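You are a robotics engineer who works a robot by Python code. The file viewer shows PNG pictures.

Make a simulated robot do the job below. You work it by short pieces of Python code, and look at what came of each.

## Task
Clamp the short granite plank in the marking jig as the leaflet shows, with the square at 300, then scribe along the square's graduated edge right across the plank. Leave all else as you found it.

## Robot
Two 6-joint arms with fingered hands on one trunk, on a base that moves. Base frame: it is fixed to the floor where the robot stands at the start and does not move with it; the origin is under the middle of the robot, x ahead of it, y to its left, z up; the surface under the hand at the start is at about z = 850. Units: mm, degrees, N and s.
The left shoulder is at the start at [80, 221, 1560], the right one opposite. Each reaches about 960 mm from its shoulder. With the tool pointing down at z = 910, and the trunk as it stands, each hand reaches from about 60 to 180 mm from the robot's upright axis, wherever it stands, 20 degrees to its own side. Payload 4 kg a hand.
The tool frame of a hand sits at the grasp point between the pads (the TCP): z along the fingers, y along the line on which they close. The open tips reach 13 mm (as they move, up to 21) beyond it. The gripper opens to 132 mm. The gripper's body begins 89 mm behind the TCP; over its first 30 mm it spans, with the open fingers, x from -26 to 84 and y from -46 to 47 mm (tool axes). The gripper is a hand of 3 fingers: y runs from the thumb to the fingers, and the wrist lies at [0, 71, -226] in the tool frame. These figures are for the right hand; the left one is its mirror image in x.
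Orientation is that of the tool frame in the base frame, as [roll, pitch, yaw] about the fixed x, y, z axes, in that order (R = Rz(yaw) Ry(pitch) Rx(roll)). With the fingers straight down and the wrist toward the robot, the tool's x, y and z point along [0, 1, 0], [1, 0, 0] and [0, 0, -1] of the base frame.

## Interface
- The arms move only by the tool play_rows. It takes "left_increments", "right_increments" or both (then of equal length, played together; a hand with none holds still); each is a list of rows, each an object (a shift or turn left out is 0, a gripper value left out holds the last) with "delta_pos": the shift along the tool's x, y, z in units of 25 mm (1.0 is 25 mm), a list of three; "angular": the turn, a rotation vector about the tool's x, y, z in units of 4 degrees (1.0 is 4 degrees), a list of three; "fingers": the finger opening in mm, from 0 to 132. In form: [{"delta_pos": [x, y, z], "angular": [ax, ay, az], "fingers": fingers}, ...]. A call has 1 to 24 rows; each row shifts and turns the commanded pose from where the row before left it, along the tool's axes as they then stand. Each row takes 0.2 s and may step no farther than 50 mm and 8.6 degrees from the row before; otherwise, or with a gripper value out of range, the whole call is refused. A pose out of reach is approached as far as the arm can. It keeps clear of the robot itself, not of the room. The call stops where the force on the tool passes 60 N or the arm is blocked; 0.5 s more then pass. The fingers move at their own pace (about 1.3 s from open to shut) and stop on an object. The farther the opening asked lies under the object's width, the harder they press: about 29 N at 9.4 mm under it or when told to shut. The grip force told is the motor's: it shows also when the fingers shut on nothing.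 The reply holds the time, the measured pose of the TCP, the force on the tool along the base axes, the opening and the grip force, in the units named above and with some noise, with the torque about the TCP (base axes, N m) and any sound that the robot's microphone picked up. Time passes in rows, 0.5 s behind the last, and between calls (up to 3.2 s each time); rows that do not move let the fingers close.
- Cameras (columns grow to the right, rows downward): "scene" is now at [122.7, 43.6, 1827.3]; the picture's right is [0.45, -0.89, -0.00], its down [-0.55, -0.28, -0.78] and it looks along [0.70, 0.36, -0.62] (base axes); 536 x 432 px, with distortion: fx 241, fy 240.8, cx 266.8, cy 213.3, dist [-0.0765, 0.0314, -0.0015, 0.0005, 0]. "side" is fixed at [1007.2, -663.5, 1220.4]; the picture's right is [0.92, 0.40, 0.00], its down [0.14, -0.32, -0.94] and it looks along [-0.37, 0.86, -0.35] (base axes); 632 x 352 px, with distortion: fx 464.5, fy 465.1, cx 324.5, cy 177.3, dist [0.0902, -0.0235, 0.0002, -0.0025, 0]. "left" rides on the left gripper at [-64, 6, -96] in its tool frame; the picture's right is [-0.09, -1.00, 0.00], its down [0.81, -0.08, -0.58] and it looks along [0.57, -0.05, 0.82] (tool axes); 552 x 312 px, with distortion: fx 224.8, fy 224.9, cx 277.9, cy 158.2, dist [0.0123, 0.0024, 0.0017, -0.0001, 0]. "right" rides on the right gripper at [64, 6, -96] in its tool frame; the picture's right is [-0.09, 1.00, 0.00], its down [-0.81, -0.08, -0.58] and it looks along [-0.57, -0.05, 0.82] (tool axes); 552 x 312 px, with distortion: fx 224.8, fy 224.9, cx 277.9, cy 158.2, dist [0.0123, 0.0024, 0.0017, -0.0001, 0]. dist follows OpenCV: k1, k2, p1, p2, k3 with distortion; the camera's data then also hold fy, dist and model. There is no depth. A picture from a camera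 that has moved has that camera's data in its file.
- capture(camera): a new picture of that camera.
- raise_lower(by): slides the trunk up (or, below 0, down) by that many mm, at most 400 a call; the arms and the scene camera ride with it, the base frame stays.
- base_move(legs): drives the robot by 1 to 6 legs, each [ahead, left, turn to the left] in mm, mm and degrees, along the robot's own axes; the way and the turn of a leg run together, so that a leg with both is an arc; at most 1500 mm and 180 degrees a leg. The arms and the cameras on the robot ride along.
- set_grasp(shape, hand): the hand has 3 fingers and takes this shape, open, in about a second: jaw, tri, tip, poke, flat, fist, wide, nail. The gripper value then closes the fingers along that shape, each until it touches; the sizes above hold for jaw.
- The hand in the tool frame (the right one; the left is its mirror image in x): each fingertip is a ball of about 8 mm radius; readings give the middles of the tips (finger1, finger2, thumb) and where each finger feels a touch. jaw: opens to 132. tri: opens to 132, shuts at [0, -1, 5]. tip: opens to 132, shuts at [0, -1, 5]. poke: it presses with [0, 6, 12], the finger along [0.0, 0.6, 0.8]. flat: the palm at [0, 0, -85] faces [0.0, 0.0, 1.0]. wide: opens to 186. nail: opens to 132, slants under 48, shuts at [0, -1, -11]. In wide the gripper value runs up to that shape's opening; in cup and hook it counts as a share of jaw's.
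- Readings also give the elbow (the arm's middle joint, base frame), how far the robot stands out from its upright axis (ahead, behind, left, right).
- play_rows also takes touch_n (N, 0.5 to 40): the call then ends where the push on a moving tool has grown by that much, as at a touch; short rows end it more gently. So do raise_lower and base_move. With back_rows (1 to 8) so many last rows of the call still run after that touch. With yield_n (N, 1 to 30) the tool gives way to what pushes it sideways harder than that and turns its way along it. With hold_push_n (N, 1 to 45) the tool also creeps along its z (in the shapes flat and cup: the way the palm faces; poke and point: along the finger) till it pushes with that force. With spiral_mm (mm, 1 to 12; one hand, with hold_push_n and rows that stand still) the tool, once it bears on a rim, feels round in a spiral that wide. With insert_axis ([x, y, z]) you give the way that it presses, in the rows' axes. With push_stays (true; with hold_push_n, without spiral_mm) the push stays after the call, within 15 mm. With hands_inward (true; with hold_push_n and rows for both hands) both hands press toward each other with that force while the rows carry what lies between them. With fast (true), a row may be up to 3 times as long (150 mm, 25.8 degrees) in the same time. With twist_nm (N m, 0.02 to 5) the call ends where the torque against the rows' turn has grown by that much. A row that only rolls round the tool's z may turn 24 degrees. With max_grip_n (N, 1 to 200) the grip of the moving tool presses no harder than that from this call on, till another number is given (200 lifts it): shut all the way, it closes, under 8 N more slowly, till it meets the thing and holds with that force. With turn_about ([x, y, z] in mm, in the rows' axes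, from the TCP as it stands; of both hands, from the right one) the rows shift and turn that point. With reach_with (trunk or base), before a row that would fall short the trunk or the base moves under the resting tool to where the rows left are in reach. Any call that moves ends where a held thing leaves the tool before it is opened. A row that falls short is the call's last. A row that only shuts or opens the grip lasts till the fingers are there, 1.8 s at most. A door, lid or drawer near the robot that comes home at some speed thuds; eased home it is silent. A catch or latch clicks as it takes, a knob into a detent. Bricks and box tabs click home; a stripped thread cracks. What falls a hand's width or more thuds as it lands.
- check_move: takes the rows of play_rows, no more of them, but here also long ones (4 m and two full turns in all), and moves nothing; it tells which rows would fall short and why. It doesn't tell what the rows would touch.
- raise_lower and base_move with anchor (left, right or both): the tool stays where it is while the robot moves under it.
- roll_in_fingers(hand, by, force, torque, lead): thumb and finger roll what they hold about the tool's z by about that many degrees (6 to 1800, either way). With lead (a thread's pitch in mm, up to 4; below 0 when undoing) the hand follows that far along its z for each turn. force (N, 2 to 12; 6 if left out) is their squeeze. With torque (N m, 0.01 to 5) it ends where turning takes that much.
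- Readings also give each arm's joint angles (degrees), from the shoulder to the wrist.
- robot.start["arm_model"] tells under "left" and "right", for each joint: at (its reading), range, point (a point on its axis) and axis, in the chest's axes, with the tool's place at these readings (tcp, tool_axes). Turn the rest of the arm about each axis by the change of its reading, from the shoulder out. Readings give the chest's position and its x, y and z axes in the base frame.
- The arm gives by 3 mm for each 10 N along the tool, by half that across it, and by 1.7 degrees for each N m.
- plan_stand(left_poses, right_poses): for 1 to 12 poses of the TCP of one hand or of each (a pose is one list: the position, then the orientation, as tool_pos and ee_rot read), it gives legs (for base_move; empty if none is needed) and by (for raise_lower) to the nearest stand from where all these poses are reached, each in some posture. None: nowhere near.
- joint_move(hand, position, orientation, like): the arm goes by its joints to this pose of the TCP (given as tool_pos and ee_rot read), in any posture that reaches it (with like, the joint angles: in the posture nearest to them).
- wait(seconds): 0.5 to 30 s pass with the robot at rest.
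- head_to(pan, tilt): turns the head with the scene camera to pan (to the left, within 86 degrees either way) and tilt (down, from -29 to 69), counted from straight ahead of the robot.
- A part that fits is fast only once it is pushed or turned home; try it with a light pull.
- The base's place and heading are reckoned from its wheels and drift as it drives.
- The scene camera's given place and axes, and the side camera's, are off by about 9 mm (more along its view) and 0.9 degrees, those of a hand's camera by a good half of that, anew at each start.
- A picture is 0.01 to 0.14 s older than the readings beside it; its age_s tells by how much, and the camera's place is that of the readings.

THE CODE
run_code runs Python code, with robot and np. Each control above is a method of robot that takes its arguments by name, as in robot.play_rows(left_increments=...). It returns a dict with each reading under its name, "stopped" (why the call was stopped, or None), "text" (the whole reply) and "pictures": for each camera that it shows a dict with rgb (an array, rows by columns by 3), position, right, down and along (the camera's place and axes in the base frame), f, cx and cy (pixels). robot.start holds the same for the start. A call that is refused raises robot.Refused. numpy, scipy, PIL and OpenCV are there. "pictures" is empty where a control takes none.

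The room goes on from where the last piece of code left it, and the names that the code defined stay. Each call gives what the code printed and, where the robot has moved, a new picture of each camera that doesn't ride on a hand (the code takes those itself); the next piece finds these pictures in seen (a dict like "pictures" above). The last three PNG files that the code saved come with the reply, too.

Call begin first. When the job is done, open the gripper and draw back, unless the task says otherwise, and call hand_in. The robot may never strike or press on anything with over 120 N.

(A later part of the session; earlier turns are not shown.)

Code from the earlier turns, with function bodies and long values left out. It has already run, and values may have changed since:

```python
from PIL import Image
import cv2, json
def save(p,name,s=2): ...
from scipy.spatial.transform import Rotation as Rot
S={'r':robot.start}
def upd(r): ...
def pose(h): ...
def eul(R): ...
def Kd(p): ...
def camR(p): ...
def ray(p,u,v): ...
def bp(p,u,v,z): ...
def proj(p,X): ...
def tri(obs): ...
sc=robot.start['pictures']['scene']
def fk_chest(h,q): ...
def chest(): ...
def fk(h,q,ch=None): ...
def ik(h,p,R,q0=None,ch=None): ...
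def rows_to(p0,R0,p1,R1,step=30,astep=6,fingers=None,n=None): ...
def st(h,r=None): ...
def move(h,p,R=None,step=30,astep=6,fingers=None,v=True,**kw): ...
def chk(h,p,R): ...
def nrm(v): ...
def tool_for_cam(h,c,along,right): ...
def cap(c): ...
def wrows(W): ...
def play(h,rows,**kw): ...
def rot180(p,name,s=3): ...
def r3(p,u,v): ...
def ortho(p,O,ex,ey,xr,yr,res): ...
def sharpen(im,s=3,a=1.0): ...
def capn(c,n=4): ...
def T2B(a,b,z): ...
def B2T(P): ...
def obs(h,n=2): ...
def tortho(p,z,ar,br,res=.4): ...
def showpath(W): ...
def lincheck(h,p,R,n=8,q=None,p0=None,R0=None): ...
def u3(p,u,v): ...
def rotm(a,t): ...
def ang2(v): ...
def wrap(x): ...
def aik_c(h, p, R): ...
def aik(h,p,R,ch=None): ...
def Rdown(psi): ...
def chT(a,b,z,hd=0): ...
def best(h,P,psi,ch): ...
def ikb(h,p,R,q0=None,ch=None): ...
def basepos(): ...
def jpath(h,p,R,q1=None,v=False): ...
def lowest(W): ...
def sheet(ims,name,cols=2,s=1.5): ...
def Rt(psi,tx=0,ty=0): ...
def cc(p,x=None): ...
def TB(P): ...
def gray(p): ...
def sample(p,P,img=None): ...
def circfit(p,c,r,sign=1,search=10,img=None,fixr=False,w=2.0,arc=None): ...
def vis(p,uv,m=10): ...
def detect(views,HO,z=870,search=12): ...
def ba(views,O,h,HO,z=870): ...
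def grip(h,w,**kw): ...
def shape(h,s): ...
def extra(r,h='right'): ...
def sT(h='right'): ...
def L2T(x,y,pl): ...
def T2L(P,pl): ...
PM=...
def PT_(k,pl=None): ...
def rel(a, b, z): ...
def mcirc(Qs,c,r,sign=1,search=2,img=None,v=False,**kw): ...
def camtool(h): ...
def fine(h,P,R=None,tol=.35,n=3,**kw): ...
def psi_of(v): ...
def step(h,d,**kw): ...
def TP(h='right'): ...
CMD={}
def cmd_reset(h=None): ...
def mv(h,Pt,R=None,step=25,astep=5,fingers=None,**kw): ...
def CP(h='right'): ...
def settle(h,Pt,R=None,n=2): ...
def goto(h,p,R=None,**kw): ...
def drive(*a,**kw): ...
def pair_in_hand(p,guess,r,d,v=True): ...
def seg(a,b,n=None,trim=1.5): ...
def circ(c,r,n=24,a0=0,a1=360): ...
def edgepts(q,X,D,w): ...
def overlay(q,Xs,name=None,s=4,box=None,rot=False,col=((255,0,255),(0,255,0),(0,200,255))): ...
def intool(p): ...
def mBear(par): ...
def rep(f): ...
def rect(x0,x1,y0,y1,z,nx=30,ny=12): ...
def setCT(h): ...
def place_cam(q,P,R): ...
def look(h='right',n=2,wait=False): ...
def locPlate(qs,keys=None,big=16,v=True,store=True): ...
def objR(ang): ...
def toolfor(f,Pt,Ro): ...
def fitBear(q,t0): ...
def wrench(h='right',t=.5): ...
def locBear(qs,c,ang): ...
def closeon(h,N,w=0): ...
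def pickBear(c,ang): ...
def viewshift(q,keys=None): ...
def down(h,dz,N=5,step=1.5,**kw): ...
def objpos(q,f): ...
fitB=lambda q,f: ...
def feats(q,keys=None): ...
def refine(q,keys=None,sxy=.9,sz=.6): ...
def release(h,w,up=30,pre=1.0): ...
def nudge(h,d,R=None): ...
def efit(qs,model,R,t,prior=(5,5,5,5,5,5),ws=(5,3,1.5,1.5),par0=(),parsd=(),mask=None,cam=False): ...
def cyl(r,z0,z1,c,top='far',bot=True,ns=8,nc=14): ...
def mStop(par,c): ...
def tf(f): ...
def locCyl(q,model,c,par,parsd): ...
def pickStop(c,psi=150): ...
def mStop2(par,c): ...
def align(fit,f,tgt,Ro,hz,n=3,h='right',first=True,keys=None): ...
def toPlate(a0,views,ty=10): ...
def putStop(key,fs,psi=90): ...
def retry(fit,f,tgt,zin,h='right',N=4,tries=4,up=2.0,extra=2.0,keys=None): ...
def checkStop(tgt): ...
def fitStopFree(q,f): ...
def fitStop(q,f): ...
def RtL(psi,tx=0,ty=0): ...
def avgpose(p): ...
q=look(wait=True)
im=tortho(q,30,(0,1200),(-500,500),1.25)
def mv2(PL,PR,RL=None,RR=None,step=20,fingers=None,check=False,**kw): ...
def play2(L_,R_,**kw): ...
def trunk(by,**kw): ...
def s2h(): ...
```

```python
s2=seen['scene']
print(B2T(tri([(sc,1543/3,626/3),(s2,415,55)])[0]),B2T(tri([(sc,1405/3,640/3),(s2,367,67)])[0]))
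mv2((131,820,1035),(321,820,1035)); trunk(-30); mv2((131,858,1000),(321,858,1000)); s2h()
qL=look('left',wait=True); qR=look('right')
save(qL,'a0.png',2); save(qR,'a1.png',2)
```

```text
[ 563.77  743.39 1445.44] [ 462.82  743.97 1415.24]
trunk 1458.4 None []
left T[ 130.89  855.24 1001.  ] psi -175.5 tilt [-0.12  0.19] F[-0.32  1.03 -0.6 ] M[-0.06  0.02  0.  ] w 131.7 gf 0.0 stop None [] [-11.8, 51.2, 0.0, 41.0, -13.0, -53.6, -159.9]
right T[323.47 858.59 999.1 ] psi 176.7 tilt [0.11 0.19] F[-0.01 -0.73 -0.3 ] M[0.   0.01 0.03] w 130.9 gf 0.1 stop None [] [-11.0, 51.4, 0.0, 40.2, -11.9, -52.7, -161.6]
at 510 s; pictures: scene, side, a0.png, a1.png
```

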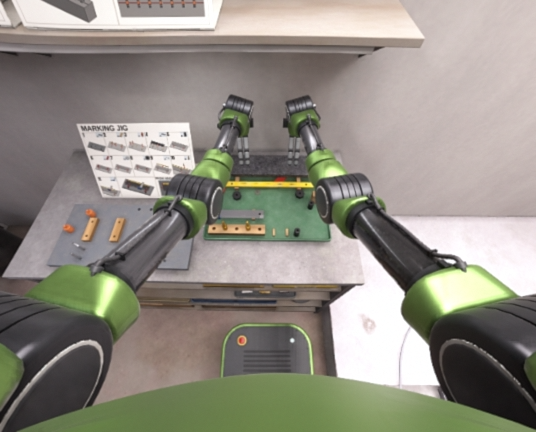

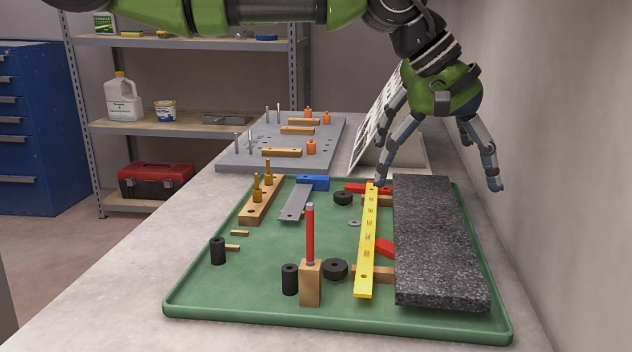

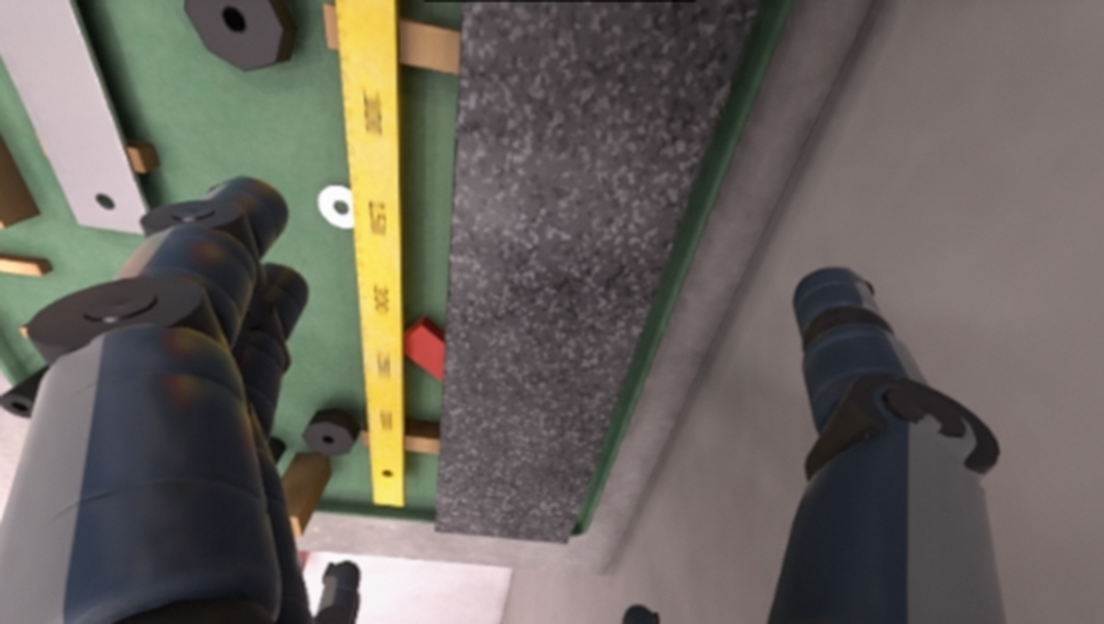

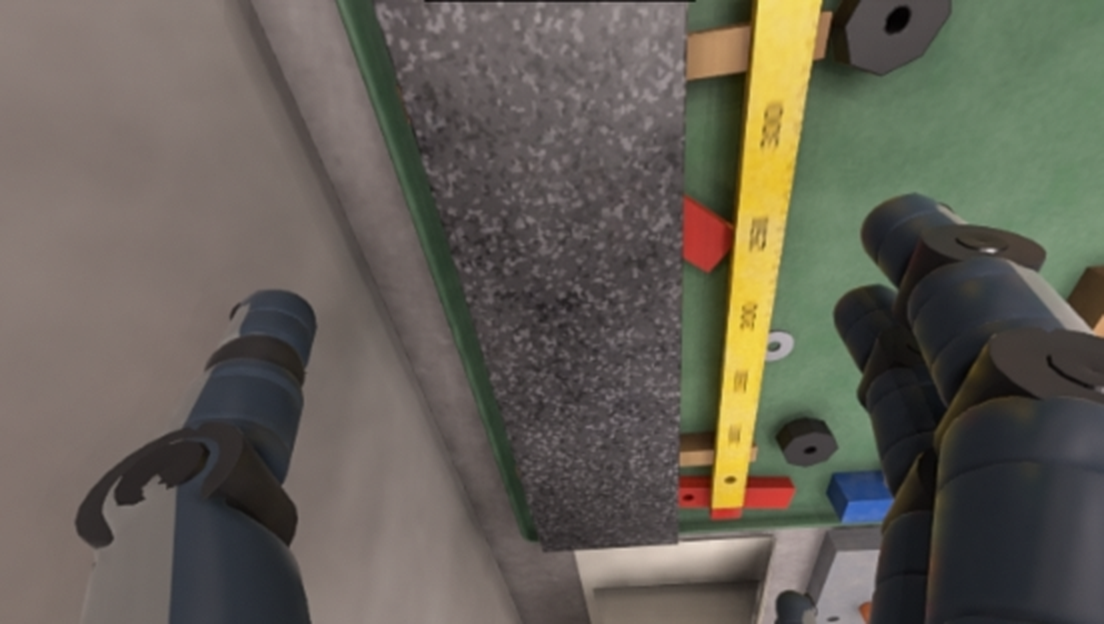

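```python
def u2(p,u,v): return (p,(u+.5)/2-.5,(v+.5)/2-.5)
for n,(q,u,v,z) in dict(FR=(qL,436,530,895),BR=(qL,568,542,895),FL=(qR,678,544,895),BL=(qR,543,550,895),ruB1=(qL,401,150,881),ruF1=(qL,350,150,881),ruB2=(qR,745,130,881),rimL=(qL,745,100,868),rimL2=(qL,737,100,868),rimR=(qR,375,100,868),wall=(qL,815,120,850)).items(): print(n,B2T(bp(*u2(q,u,v),z)))
print('k1',B2T(tri([u2(qL,234,19),u2(qR,811,450)])[0]),'k2',B2T(tri([u2(qL,328,440),u2(qR,898,19)])[0]))
def mPlank(par): return rect(-par[0]/2,par[0]/2,-par[1]/2,par[1]/2,0,60,16)
cs=[bp(*u2(q,u,v),895) for q,u,v in [(qL,436,530),(qL,568,542),(qR,678,544),(qR,543,550)]]
fp=efit([qL,qR],mPlank,objR(-1),np.mean(cs,0),prior=(5,5,2,.3,.3,2),par0=(420,110),parsd=(3,2),ws=(3,2,1.5,1.5))
print(tf(fp),fp['x'],fp['par'],fp['med'],fp['inl'])
sheet([overlay(q,fp['X'],s=2,box=(130,0,430,312)) for q in (qL,qR)],'a0.png',2,1.3)
```

```text
FR [431.08 810.41 895.  ]
BR [431.34 918.51 895.  ]
FL [ 19.02 813.19 895.  ]
BL [ 23.01 921.33 895.  ]
ruB1 [138.94 784.99 881.  ]
ruF1 [142.99 761.63 881.  ]
ruB2 [326.03 781.69 881.  ]
rimL [ 92.91 940.32 868.  ]
rimL2 [ 93.53 936.64 868.  ]
rimR [359.87 940.23 868.  ]
wall [ 97.4  986.85 850.  ]
k1 [ 99.42 717.78 876.8 ] k2 [356.96 727.22 877.34]
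[226.57 865.35 893.57] [ 0.47 -0.5  -1.43  0.01  0.01  0.32] [419.36 109.13] 0.27404014305771945 0.6371308016877637
at 510 s; pictures: a0.png
```

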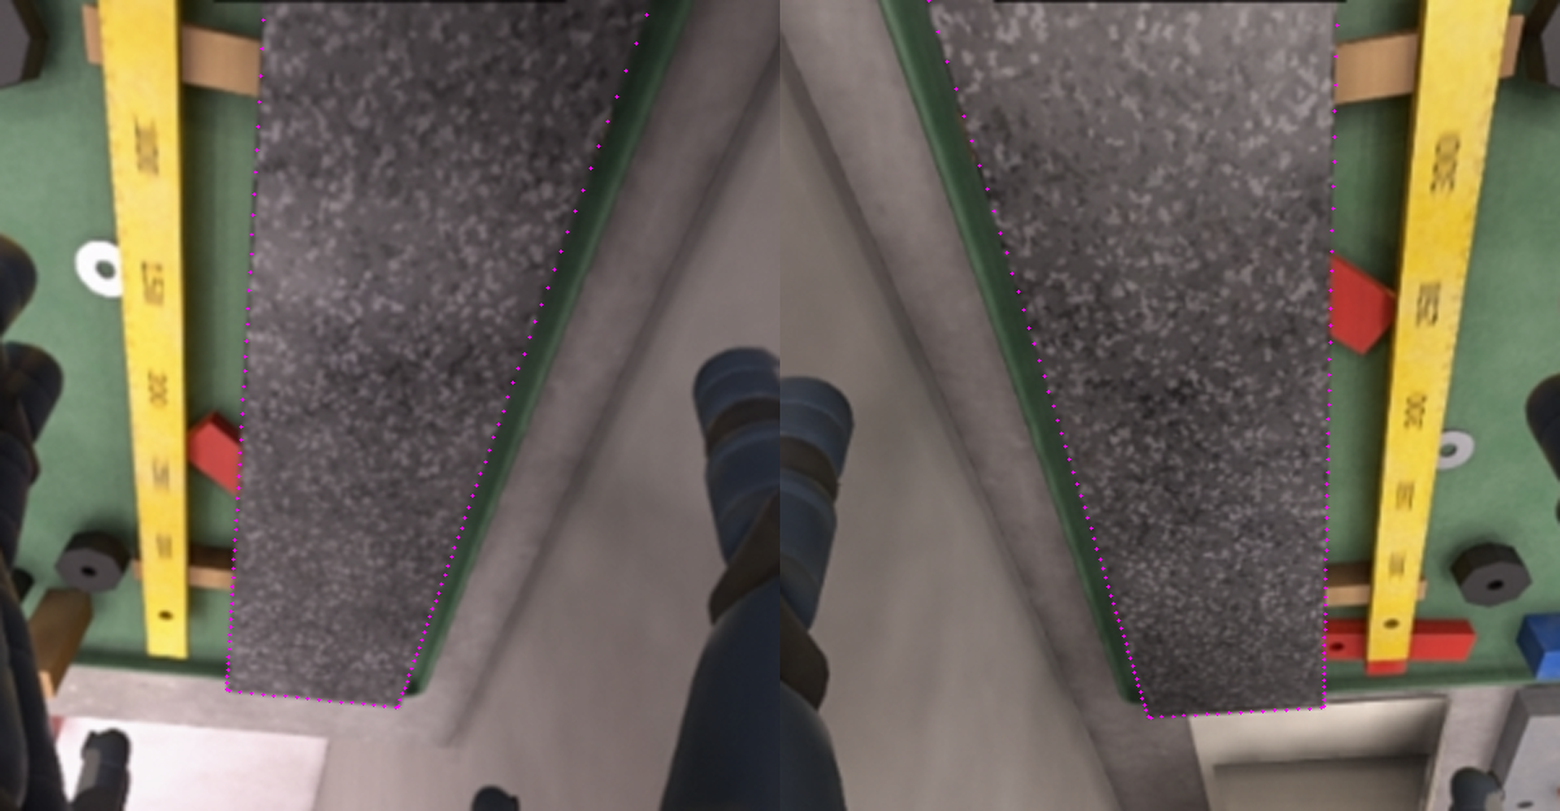

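```python
pc=tf(fp); pa=-0.68
def hp(dx,z): return np.r_[L2T(dx,0,(pc[0],pc[1],pa)),z]
RL_,RR_=Rdown(-178+pa),Rdown(178+pa)
trunk(-70); mv2(hp(-95,925),hp(95,925),RL_,RR_,fingers=125); trunk(-15); mv2(hp(-95,910),hp(95,910),RL_,RR_); s2h()
qL=look('left',wait=True); qR=look('right')
for q in (qL,qR):
    f=efit(q,mPlank,objR(pa),T2B(*pc),prior=(1,4,.5,.1,.1,1),par0=(419.4,109.3),parsd=(.1,.5),ws=(3,2,1.5,1.5)); print(tf(f),f['x'],f['med'],'hand',B2T(q['tp']))
sheet([qL,qR],'a0.png',2,1.5)
```

```text
trunk 1389.6 None []
trunk 1374.9 None []
left T[133.09 865.13 912.1 ] psi -178.5 tilt [0.3  0.01] F[ 0.26 -0.18  0.7 ] M[-0.01 -0.01 -0.01] w 124.6 gf 0.0 stop None [] [-11.3, 55.1, 0.0, 32.6, -10.5, -48.6, -163.2]
right T[321.39 864.94 910.  ] psi 177.2 tilt [0.11 0.19] F[-0.37  0.53  0.5 ] M[ 0.02 -0.03 -0.01] w 124.7 gf 0.0 stop None [] [-11.0, 53.8, 0.0, 34.9, -11.9, -49.7, -161.6]
[226.57 865.57 893.64] [-0.    0.23  0.06  0.   -0.27  0.27] 0.24399085187542657 hand [133.41 866.26 912.06]
[226.58 865.82 893.78] [0.   0.47 0.21 0.   0.07 0.11] 0.3805980046877515 hand [320.45 864.76 910.08]
at 516 s; pictures: scene, side, a0.png
```

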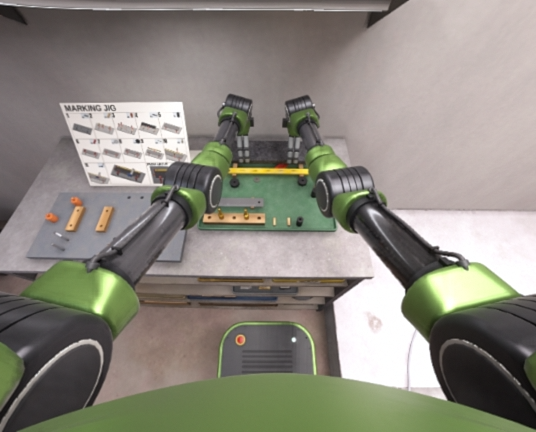

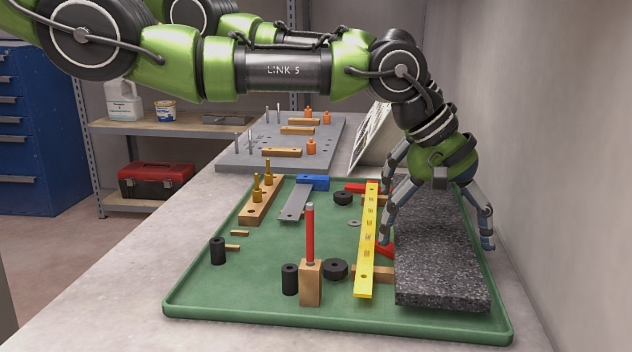

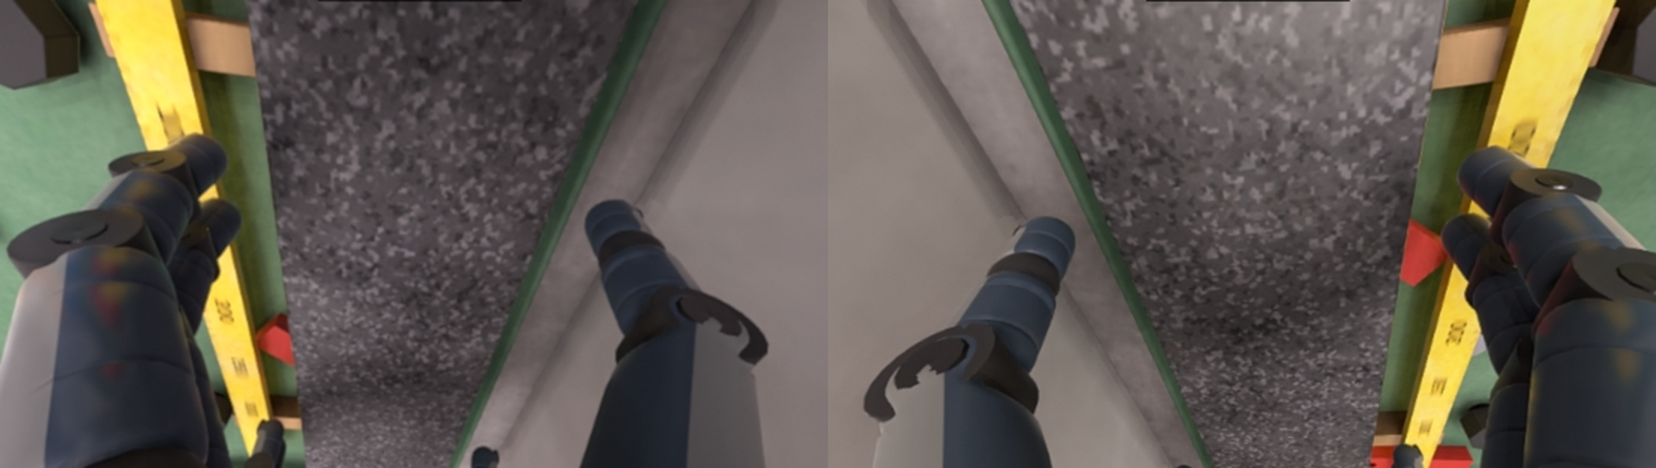

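```python
pc=pc+[0,.4,0]
r=mv2(hp(-95,888),hp(95,888),step=3,fingers=122,touch_n=4); s2h()
if not r['stopped']:
    upd(robot.play_rows(left_increments=[{'fingers':112}],right_increments=[{'fingers':112}],max_grip_n=200))
    upd(robot.play_rows(left_increments=[{'fingers':0}],right_increments=[{'fingers':0}],max_grip_n=200)); r=upd(robot.wait(seconds=1)); s2h(); print(r['left_fingertips'],r['right_fingertips'])
```

```text
left T[132.88 867.59 888.4 ] psi -178.5 tilt [0.3  0.01] F[-0.13 -0.8   0.2 ] M[0.03 0.01 0.01] w 121.7 gf 0.2 stop None [] [-11.1, 59.2, 0.0, 20.6, -11.9, -40.8, -161.1]
right T[320.01 864.51 886.4 ] psi 177.2 tilt [0.11 0.19] F[ 0.37  0.2  -1.1 ] M[0.02 0.05 0.02] w 121.9 gf 0.0 stop None [] [-11.0, 55.9, 0.0, 26.9, -13.1, -44.0, -159.8]
left T[133.42 867.64 887.8 ] psi -178.5 tilt [ 0.31 -0.39] F[0.47 0.55 0.09] M[-0.12 -0.03 -0.06] w 103.9 gf 29.1 stop None ['left_touch: [[-10.5, 55.9, 4.3], [11.8, 57.1, 5.1], [0.1, -52.4, 1.4]]', 'right_touch: [[10.9, 54.9, 5.2], [-11.6, 56.4, 4.9], [0.4, -54.7, 1.4]]'] [-11.1, 59.3, 0.0, 20.4, -11.8, -40.9, -161.3]
right T[320.74 865.55 886.4 ] psi 177.3 tilt [ 0.09 -0.2 ] F[-1.28  2.9  -0.01] M[-0.07  0.01  0.01] w 100.3 gf 29.0 stop None ['left_touch: [[-10.5, 55.9, 4.3], [11.8, 57.1, 5.1], [0.1, -52.4, 1.4]]', 'right_touch: [[10.9, 54.9, 5.2], [-11.6, 56.4, 4.9], [0.4, -54.7, 1.4]]'] [-11.0, 56.1, 0.0, 26.5, -12.9, -44.0, -160.0]
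[[-11.6, 60.4, 5.2], [12.4, 62.7, 5.4], [0.8, -59.5, 4.3]] [[12.4, 59.7, 5.1], [-11.3, 61.1, 5.1], [-0.5, -60.1, 2.1]]
at 523 s; pictures: scene, side
```

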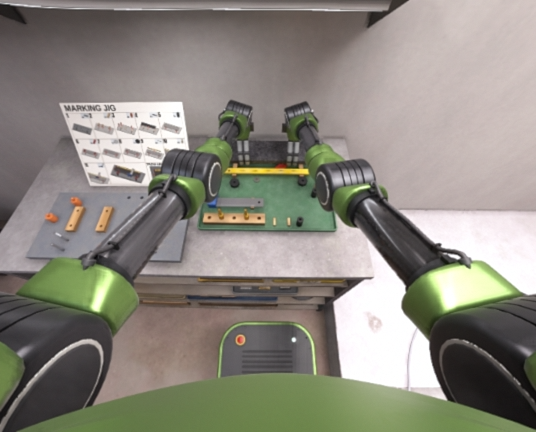

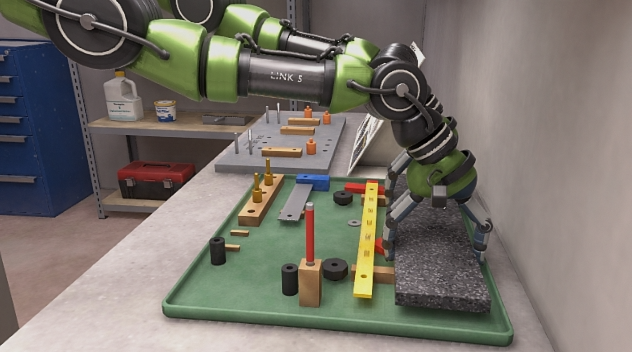

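```python
S['heavy']=True
def d2(d,step=3,dR=None,**kw):
    dR=d if dR is None else dR
    return mv2(CP('left')+d,CP('right')+dR,step=step,**kw)
d2(np.array([0,0,16.]),step=2); r=upd(robot.wait(seconds=1.5)); s2h(); print(r['left_fingertips'],r['right_fingertips'])
r=upd(robot.wait(seconds=2)); s2h()
sv=capn('side',2); Image.fromarray(cv2.resize(sv['rgb'][150:340,330:540],None,fx=4,fy=4,interpolation=cv2.INTER_CUBIC)).save('a0.png')
```

```text
left T[132.06 870.44 902.2 ] psi -178.9 tilt [ 0.51 -0.49] F[  2.17  -2.03 -12.03] M[ 0.02 -0.02 -0.17] w 103.5 gf 28.6 stop None ['left_touch: [[-11.3, 57.9, 5.1], [12.7, 58.0, 4.5], [0.5, -52.9, 3.4]]', 'right_touch: [[11.1, 55.7, 5.5], [-11.9, 55.8, 4.8], [1.4, -53.8, 0.7]]'] [-11.1, 56.6, 0.0, 28.7, -10.2, -46.4, -163.4]
right T[321.87 864.8  903.5 ] psi 177.1 tilt [-0.02 -0.4 ] F[ -2.28   1.99 -12.39] M[-0.01  0.01 -0.26] w 100.9 gf 28.7 stop None ['left_touch: [[-11.3, 57.9, 5.1], [12.7, 58.0, 4.5], [0.5, -52.9, 3.4]]', 'right_touch: [[11.1, 55.7, 5.5], [-11.9, 55.8, 4.8], [1.4, -53.8, 0.7]]'] [-11.0, 53.2, 0.0, 35.4, -11.8, -50.0, -161.4]
[[-11.8, 62.2, 4.1], [12.9, 63.0, 5.2], [-0.8, -57.6, 4.5]] [[12.4, 59.7, 5.1], [-11.3, 61.1, 5.1], [-0.5, -60.1, 2.1]]
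left T[132.06 870.44 902.1 ] psi -178.9 tilt [ 0.51 -0.49] F[  2.45  -2.23 -12.12] M[ 0.05 -0.01 -0.14] w 103.5 gf 28.7 stop None ['left_touch: [[-11.1, 56.3, 5.2], [11.9, 58.3, 4.9], [-0.6, -53.2, 3.1]]', 'right_touch: [[11.1, 55.4, 4.9], [-11.9, 55.4, 5.2], [0.5, -55.1, 1.3]]'] [-11.1, 56.6, 0.0, 28.6, -10.2, -46.3, -163.4]
right T[321.87 864.8  903.5 ] psi 177.1 tilt [-0.02 -0.4 ] F[ -2.52   2.13 -12.38] M[-0.03 -0.   -0.23] w 100.9 gf 28.9 stop None ['left_touch: [[-11.1, 56.3, 5.2], [11.9, 58.3, 4.9], [-0.6, -53.2, 3.1]]', 'right_touch: [[11.1, 55.4, 4.9], [-11.9, 55.4, 5.2], [0.5, -55.1, 1.3]]'] [-11.0, 53.2, 0.0, 35.3, -11.8, -50.0, -161.4]
at 528 s; pictures: scene, side, a0.png
```

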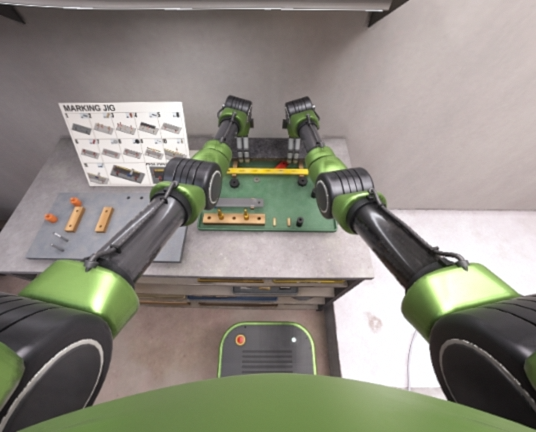

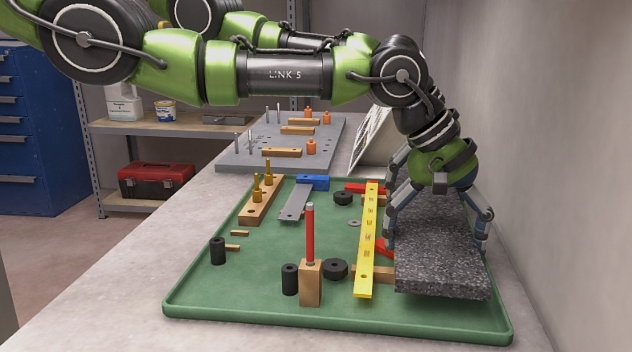

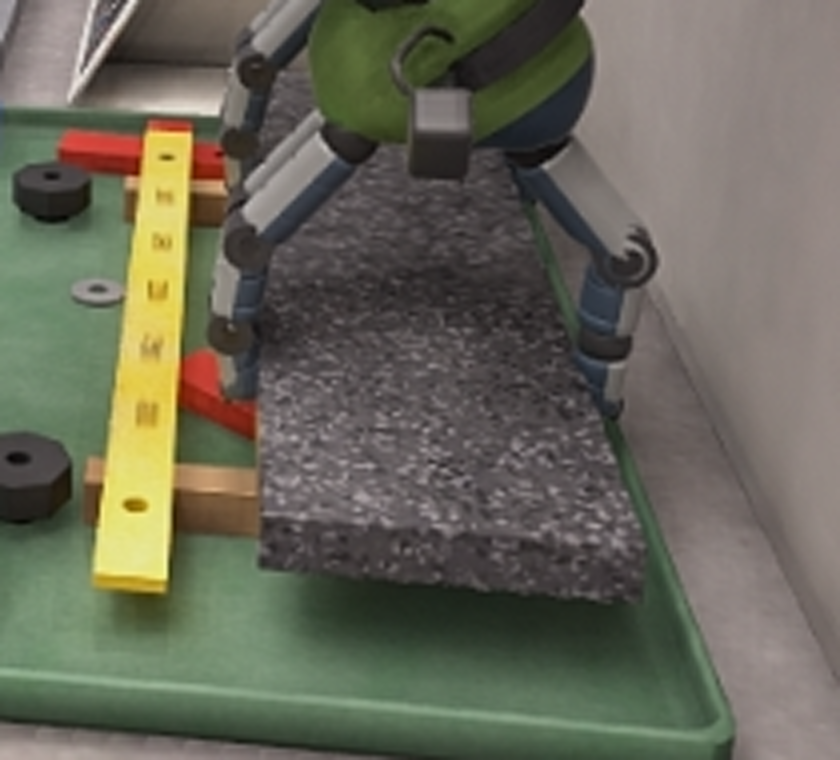

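```python
cm={h:CMD[h][0].copy() for h in CMD}
trunk(60); trunk(80); s2h()
print(d2(np.array([0,-300,0.]),step=15,check=True))
```

```text
trunk 1434.5 None ['left_touch: [[-11.0, 57.1, 5.5], [11.8, 58.5, 4.6], [-0.1, -52.9, 3.7]]', 'right_touch: [[11.1, 54.8, 4.7], [-12.3, 56.0, 5.2], [0.7, -55.2, 1.0]]']
trunk 1512.6 None ['left_touch: [[-11.4, 57.5, 5.1], [11.7, 57.8, 5.4], [0.5, -53.3, 2.3]]', 'right_touch: [[11.0, 55.8, 4.3], [-12.4, 56.2, 4.8], [-0.6, -55.1, 0.7]]']
left T[ 132.05  870.75 1041.1 ] psi -178.9 tilt [ 0.41 -0.39] F[  2.56  -2.63 -12.2 ] M[ 0.03 -0.02 -0.14] w 103.5 gf 28.6 stop None ['left_touch: [[-11.4, 57.5, 5.1], [11.7, 57.8, 5.4], [0.5, -53.3, 2.3]]', 'right_touch: [[11.0, 55.8, 4.3], [-12.4, 56.2, 4.8], [-0.6, -55.1, 0.7]]'] [-11.1, 56.0, 0.0, 30.0, -10.1, -47.1, -163.7]
right T[ 321.08  863.88 1041.4 ] psi 177.1 tilt [-0.02 -0.4 ] F[ -2.9    1.48 -12.1 ] M[ 0.04 -0.02 -0.25] w 100.9 gf 29.1 stop None ['left_touch: [[-11.4, 57.5, 5.1], [11.7, 57.8, 5.4], [0.5, -53.3, 2.3]]', 'right_touch: [[11.0, 55.8, 4.3], [-12.4, 56.2, 4.8], [-0.6, -55.1, 0.7]]'] [-11.0, 53.0, 0.0, 36.0, -11.8, -50.4, -161.5]
every row is in reach
left fingertips at the last pose, as now bent (base frame): [[519.0, 27.0, 1038.0], [526.0, 4.0, 1039.0], [637.0, 52.0, 1039.0]]
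right fingertips at the last pose, as now bent (base frame): [[577.0, -177.0, 1038.0], [570.0, -154.0, 1038.0], [691.0, -137.0, 1039.0]]
at 531 s; pictures: scene, side
```

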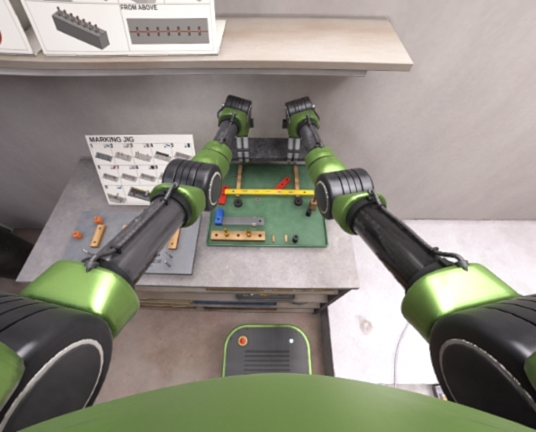

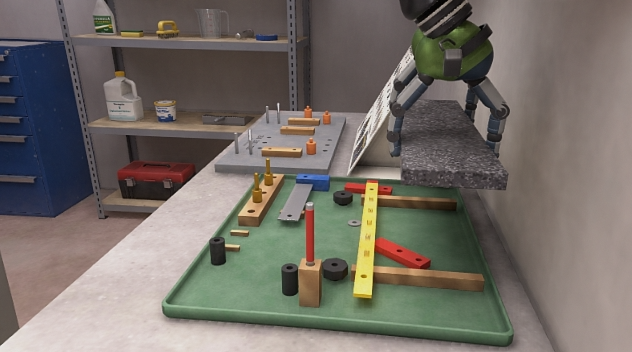

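```python
d2(np.array([0,-300,0.]),step=13); s2h()
sv=capn('side',3); Image.fromarray(cv2.resize(sv['rgb'][160:345,160:520],None,fx=4,fy=4,interpolation=cv2.INTER_CUBIC)).save('a0.png')
drive(-318,45); s2h()
```

```text
left T[ 134.04  567.29 1043.1 ] psi -178.9 tilt [ 0.4  -0.19] F[  0.54  -0.99 -11.8 ] M[ 0.04  0.01 -0.17] w 103.2 gf 29.3 stop None ['left_touch: [[-11.3, 57.2, 5.7], [12.2, 57.8, 5.0], [0.6, -52.5, 2.0]]', 'right_touch: [[11.3, 55.0, 5.4], [-12.4, 56.8, 4.8], [0.0, -54.9, 1.3]]'] [-19.8, 3.9, 0.0, 114.5, -13.0, -80.5, -161.5]
right T[ 324.25  561.95 1043.3 ] psi 177.3 tilt [ 0.19 -0.21] F[ -1.32   0.81 -11.7 ] M[ 0.04  0.02 -0.08] w 100.5 gf 29.4 stop None ['left_touch: [[-11.3, 57.2, 5.7], [12.2, 57.8, 5.0], [0.6, -52.5, 2.0]]', 'right_touch: [[11.3, 55.0, 5.4], [-12.4, 56.8, 4.8], [0.0, -54.9, 1.3]]'] [-19.6, 2.9, 0.0, 115.8, -14.5, -81.2, -160.1]
base [-351.    53.7   -0.9] None []
left T[-436.3   570.62 1042.4 ] psi 180.0 tilt [ 0.5 -0.4] F[  1.36  -1.03 -12.  ] M[ 0.05 -0.04 -0.09] w 103.2 gf 29.0 stop None ['left_touch: [[-10.9, 57.2, 5.6], [11.8, 58.5, 5.2], [-0.3, -52.7, 2.1]]', 'right_touch: [[11.4, 54.7, 4.1], [-12.4, 56.0, 4.3], [0.1, -54.0, 1.7]]'] [-20.0, 3.9, 0.0, 114.6, -13.2, -80.7, -161.3]
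right T[-245.89  563.13 1043.1 ] psi 176.2 tilt [ 0.18 -0.31] F[ -0.47   1.6  -12.3 ] M[ 0.02 -0.01 -0.06] w 100.5 gf 28.7 stop None ['left_touch: [[-10.9, 57.2, 5.6], [11.8, 58.5, 5.2], [-0.3, -52.7, 2.1]]', 'right_touch: [[11.4, 54.7, 4.1], [-12.4, 56.0, 4.3], [0.1, -54.0, 1.7]]'] [-19.5, 2.8, 0.0, 115.8, -14.3, -81.2, -160.3]
at 540 s; pictures: scene, side, a0.png
```

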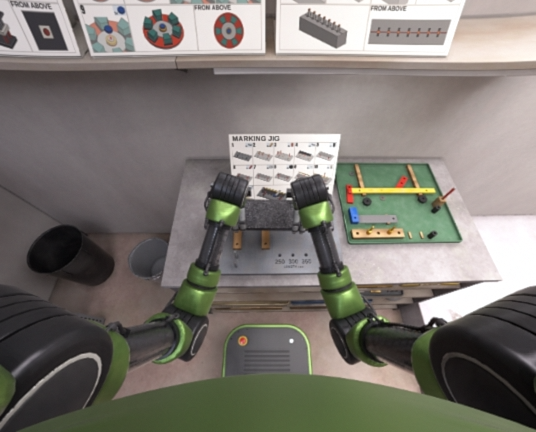

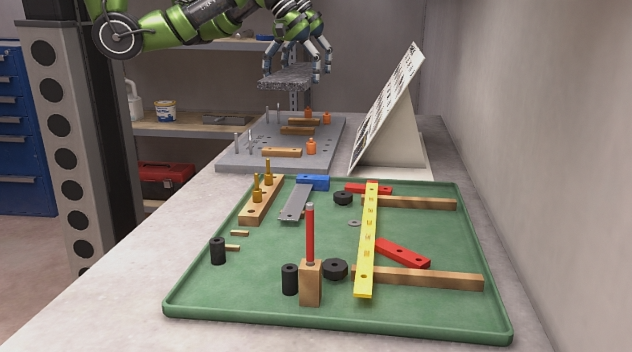

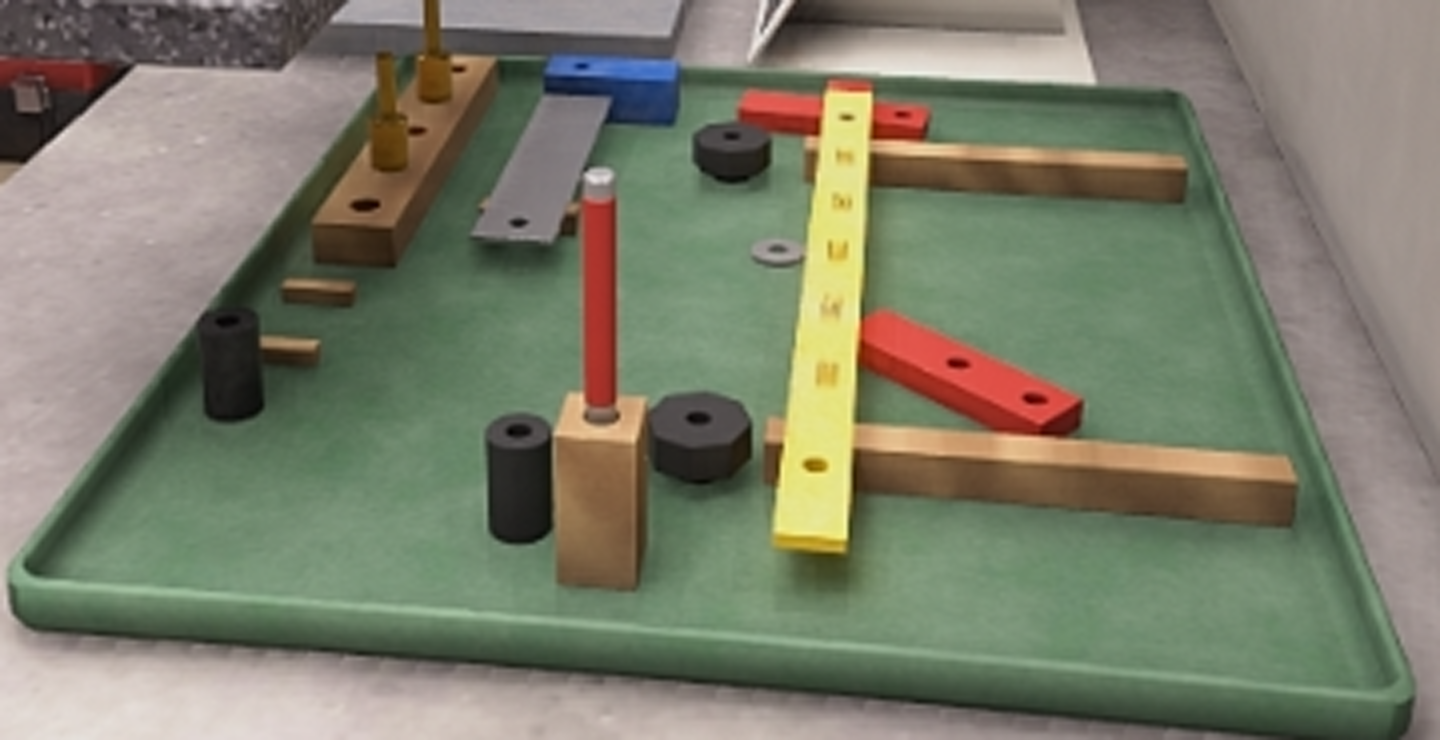

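```python
drive(-318,45); 
qL=look('left',wait=True); qR=look('right'); s2h()
sheet([overlay(q,TB([PT_(k) for k in PM]),s=2,box=(0,0,552,312)) for q in (qL,qR)],'a0.png',1,1.2)
```

```text
base [-314.5   46.5   -0.3] None []
left T[-408.61  562.   1043.2 ] psi -179.1 tilt [ 0.31 -0.5 ] F[  1.23  -0.61 -11.81] M[ 0.08 -0.04 -0.11] w 103.2 gf 28.9 stop None ['left_touch: [[-11.6, 56.7, 5.3], [11.9, 57.9, 5.4], [-0.1, -53.4, 2.0]]', 'right_touch: [[11.7, 54.9, 4.9], [-11.7, 55.9, 5.7], [0.5, -53.9, 0.8]]'] [-19.9, 3.9, 0.0, 114.6, -13.1, -80.7, -161.3]
right T[-217.52  555.04 1043.  ] psi 177.2 tilt [ 0.18 -0.41] F[ -1.22   0.8  -12.1 ] M[ 0.01 -0.   -0.04] w 100.5 gf 29.1 stop None ['left_touch: [[-11.6, 56.7, 5.3], [11.9, 57.9, 5.4], [-0.1, -53.4, 2.0]]', 'right_touch: [[11.7, 54.9, 4.9], [-11.7, 55.9, 5.7], [0.5, -53.9, 0.8]]'] [-19.6, 2.9, 0.0, 115.8, -14.4, -81.2, -160.2]
at 542 s; pictures: scene, side, a0.png
```

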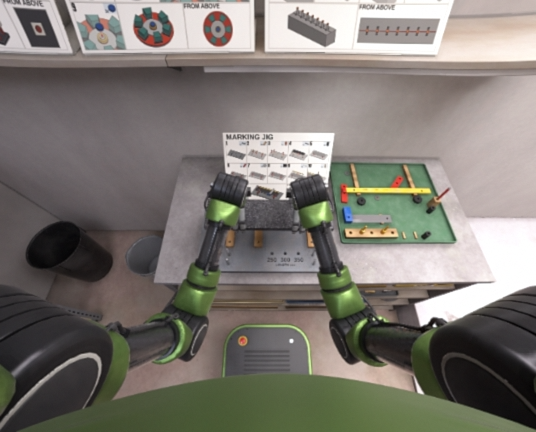

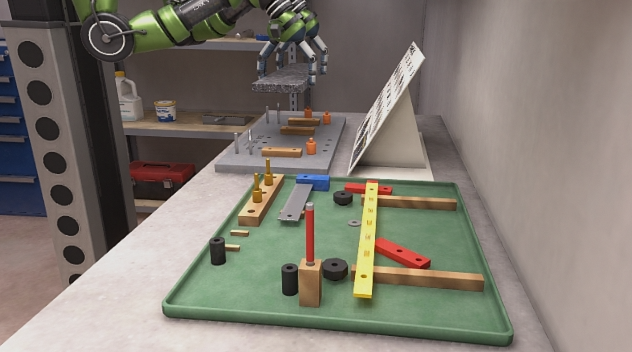

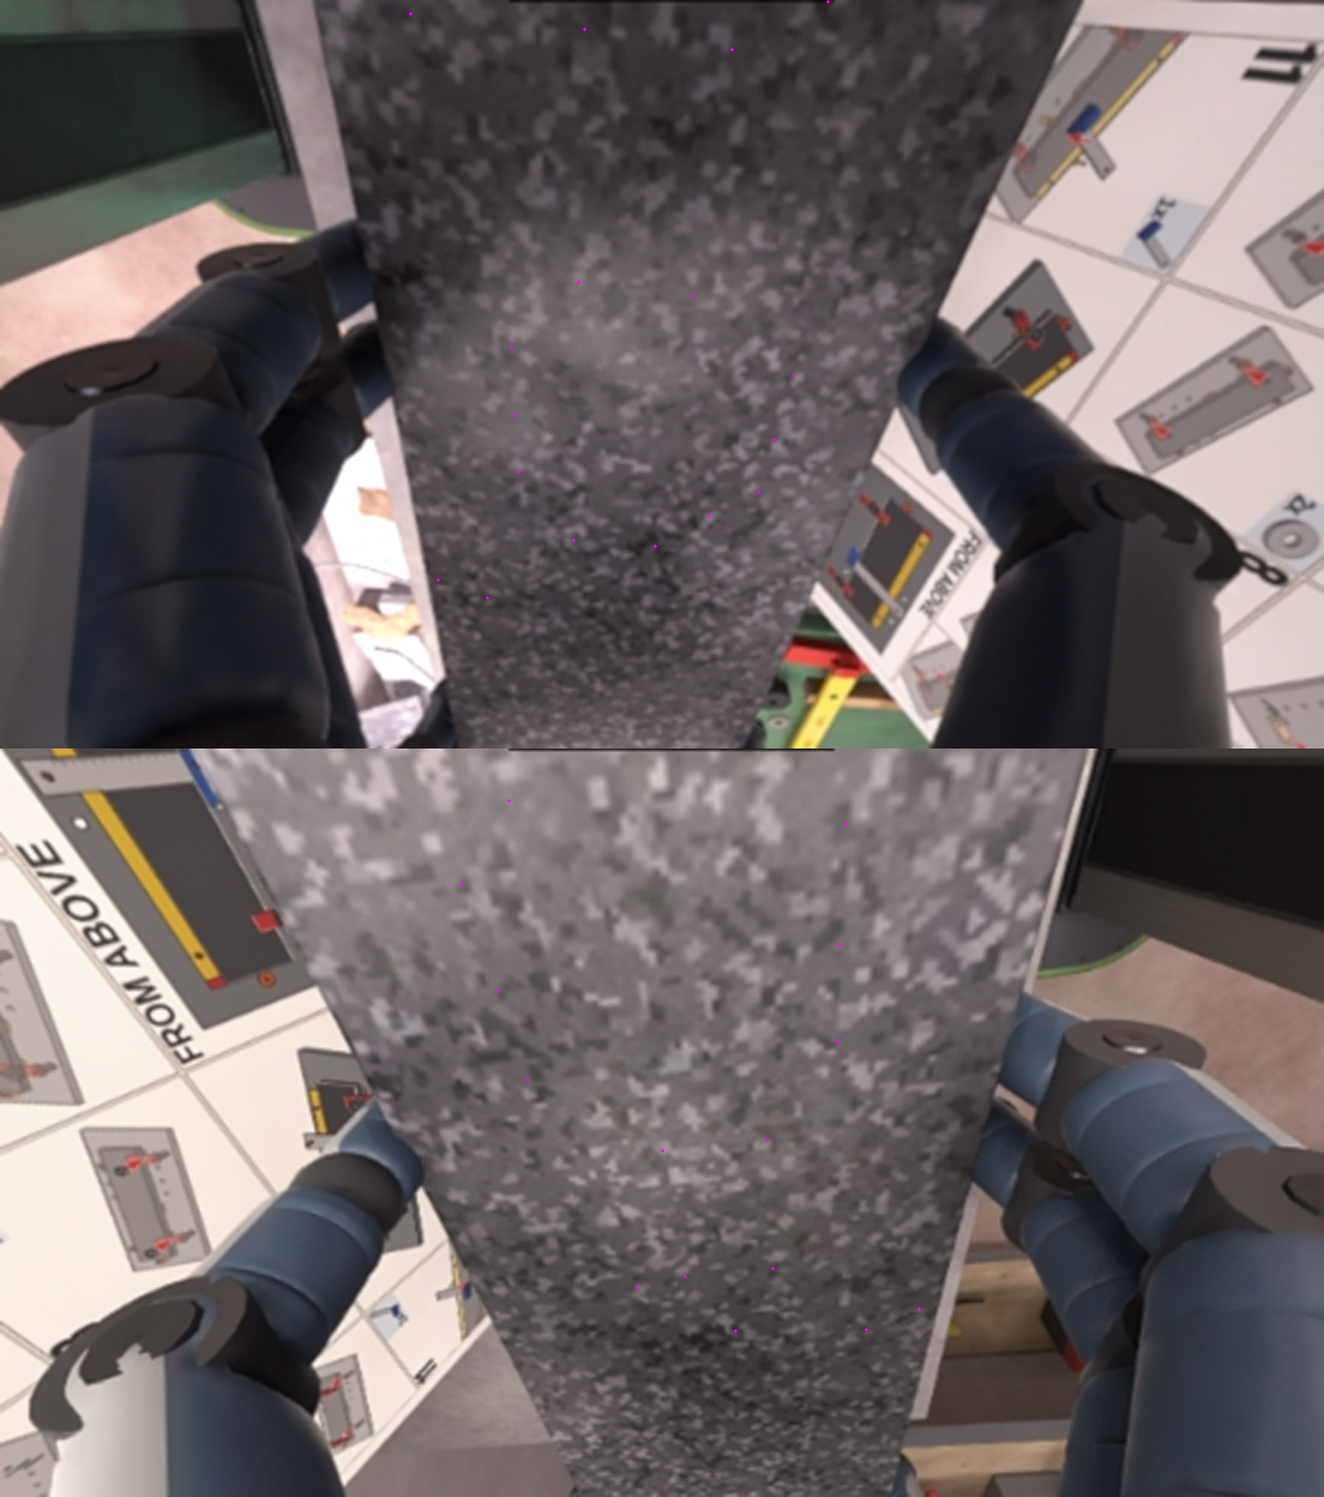

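```python
print(d2(np.array([0,-70,-70.]),step=10,check=True))
d2(np.array([0,-70,-70.]),step=10); qL=look('left',wait=True); qR=look('right'); s2h()
sheet([overlay(q,TB([PT_(k) for k in PM]),s=2,box=(0,0,552,312)) for q in (qL,qR)],'a0.png',1,1.2)
locPlate([qL,qR],keys=['b250','b300','b350'])
```

```text
every row is in reach
left fingertips at the last pose, as now bent (base frame): [[294.0, 523.0, 968.0], [300.0, 500.0, 968.0], [412.0, 548.0, 968.0]]
right fingertips at the last pose, as now bent (base frame): [[349.0, 323.0, 968.0], [343.0, 346.0, 968.0], [463.0, 363.0, 970.0]]
left T[-407.63  491.72  972.7 ] psi -178.9 tilt [ 0.21 -0.4 ] F[ -1.53   0.66 -11.97] M[ 0.05 -0.    0.04] w 103.2 gf 28.9 stop None ['left_touch: [[-11.3, 56.7, 4.8], [11.9, 58.0, 5.4], [0.8, -52.4, 2.3]]', 'right_touch: [[10.6, 55.8, 4.6], [-11.8, 55.6, 5.0], [0.1, -54.1, 2.1]]'] [-24.1, -8.7, 0.0, 115.7, -16.6, -70.7, -154.3]
right T[-218.59  488.4   971.2 ] psi 177.2 tilt [ 0.09 -0.3 ] F[  1.78  -0.69 -12.12] M[0.02 0.   0.1 ] w 100.3 gf 28.9 stop None ['left_touch: [[-11.3, 56.7, 4.8], [11.9, 58.0, 5.4], [0.8, -52.4, 2.3]]', 'right_touch: [[10.6, 55.8, 4.6], [-11.8, 55.6, 5.0], [0.1, -54.1, 2.1]]'] [-23.7, -9.6, 0.0, 116.3, -17.5, -70.8, -153.4]
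 view 1 ['b300', 'b350'] mean [-0.  0.] sd [0.06 0.09]
plate [-532.49  554.87   -0.56] change [-6.89  1.81 -0.23]
at 546 s; pictures: scene, side, a0.png
```

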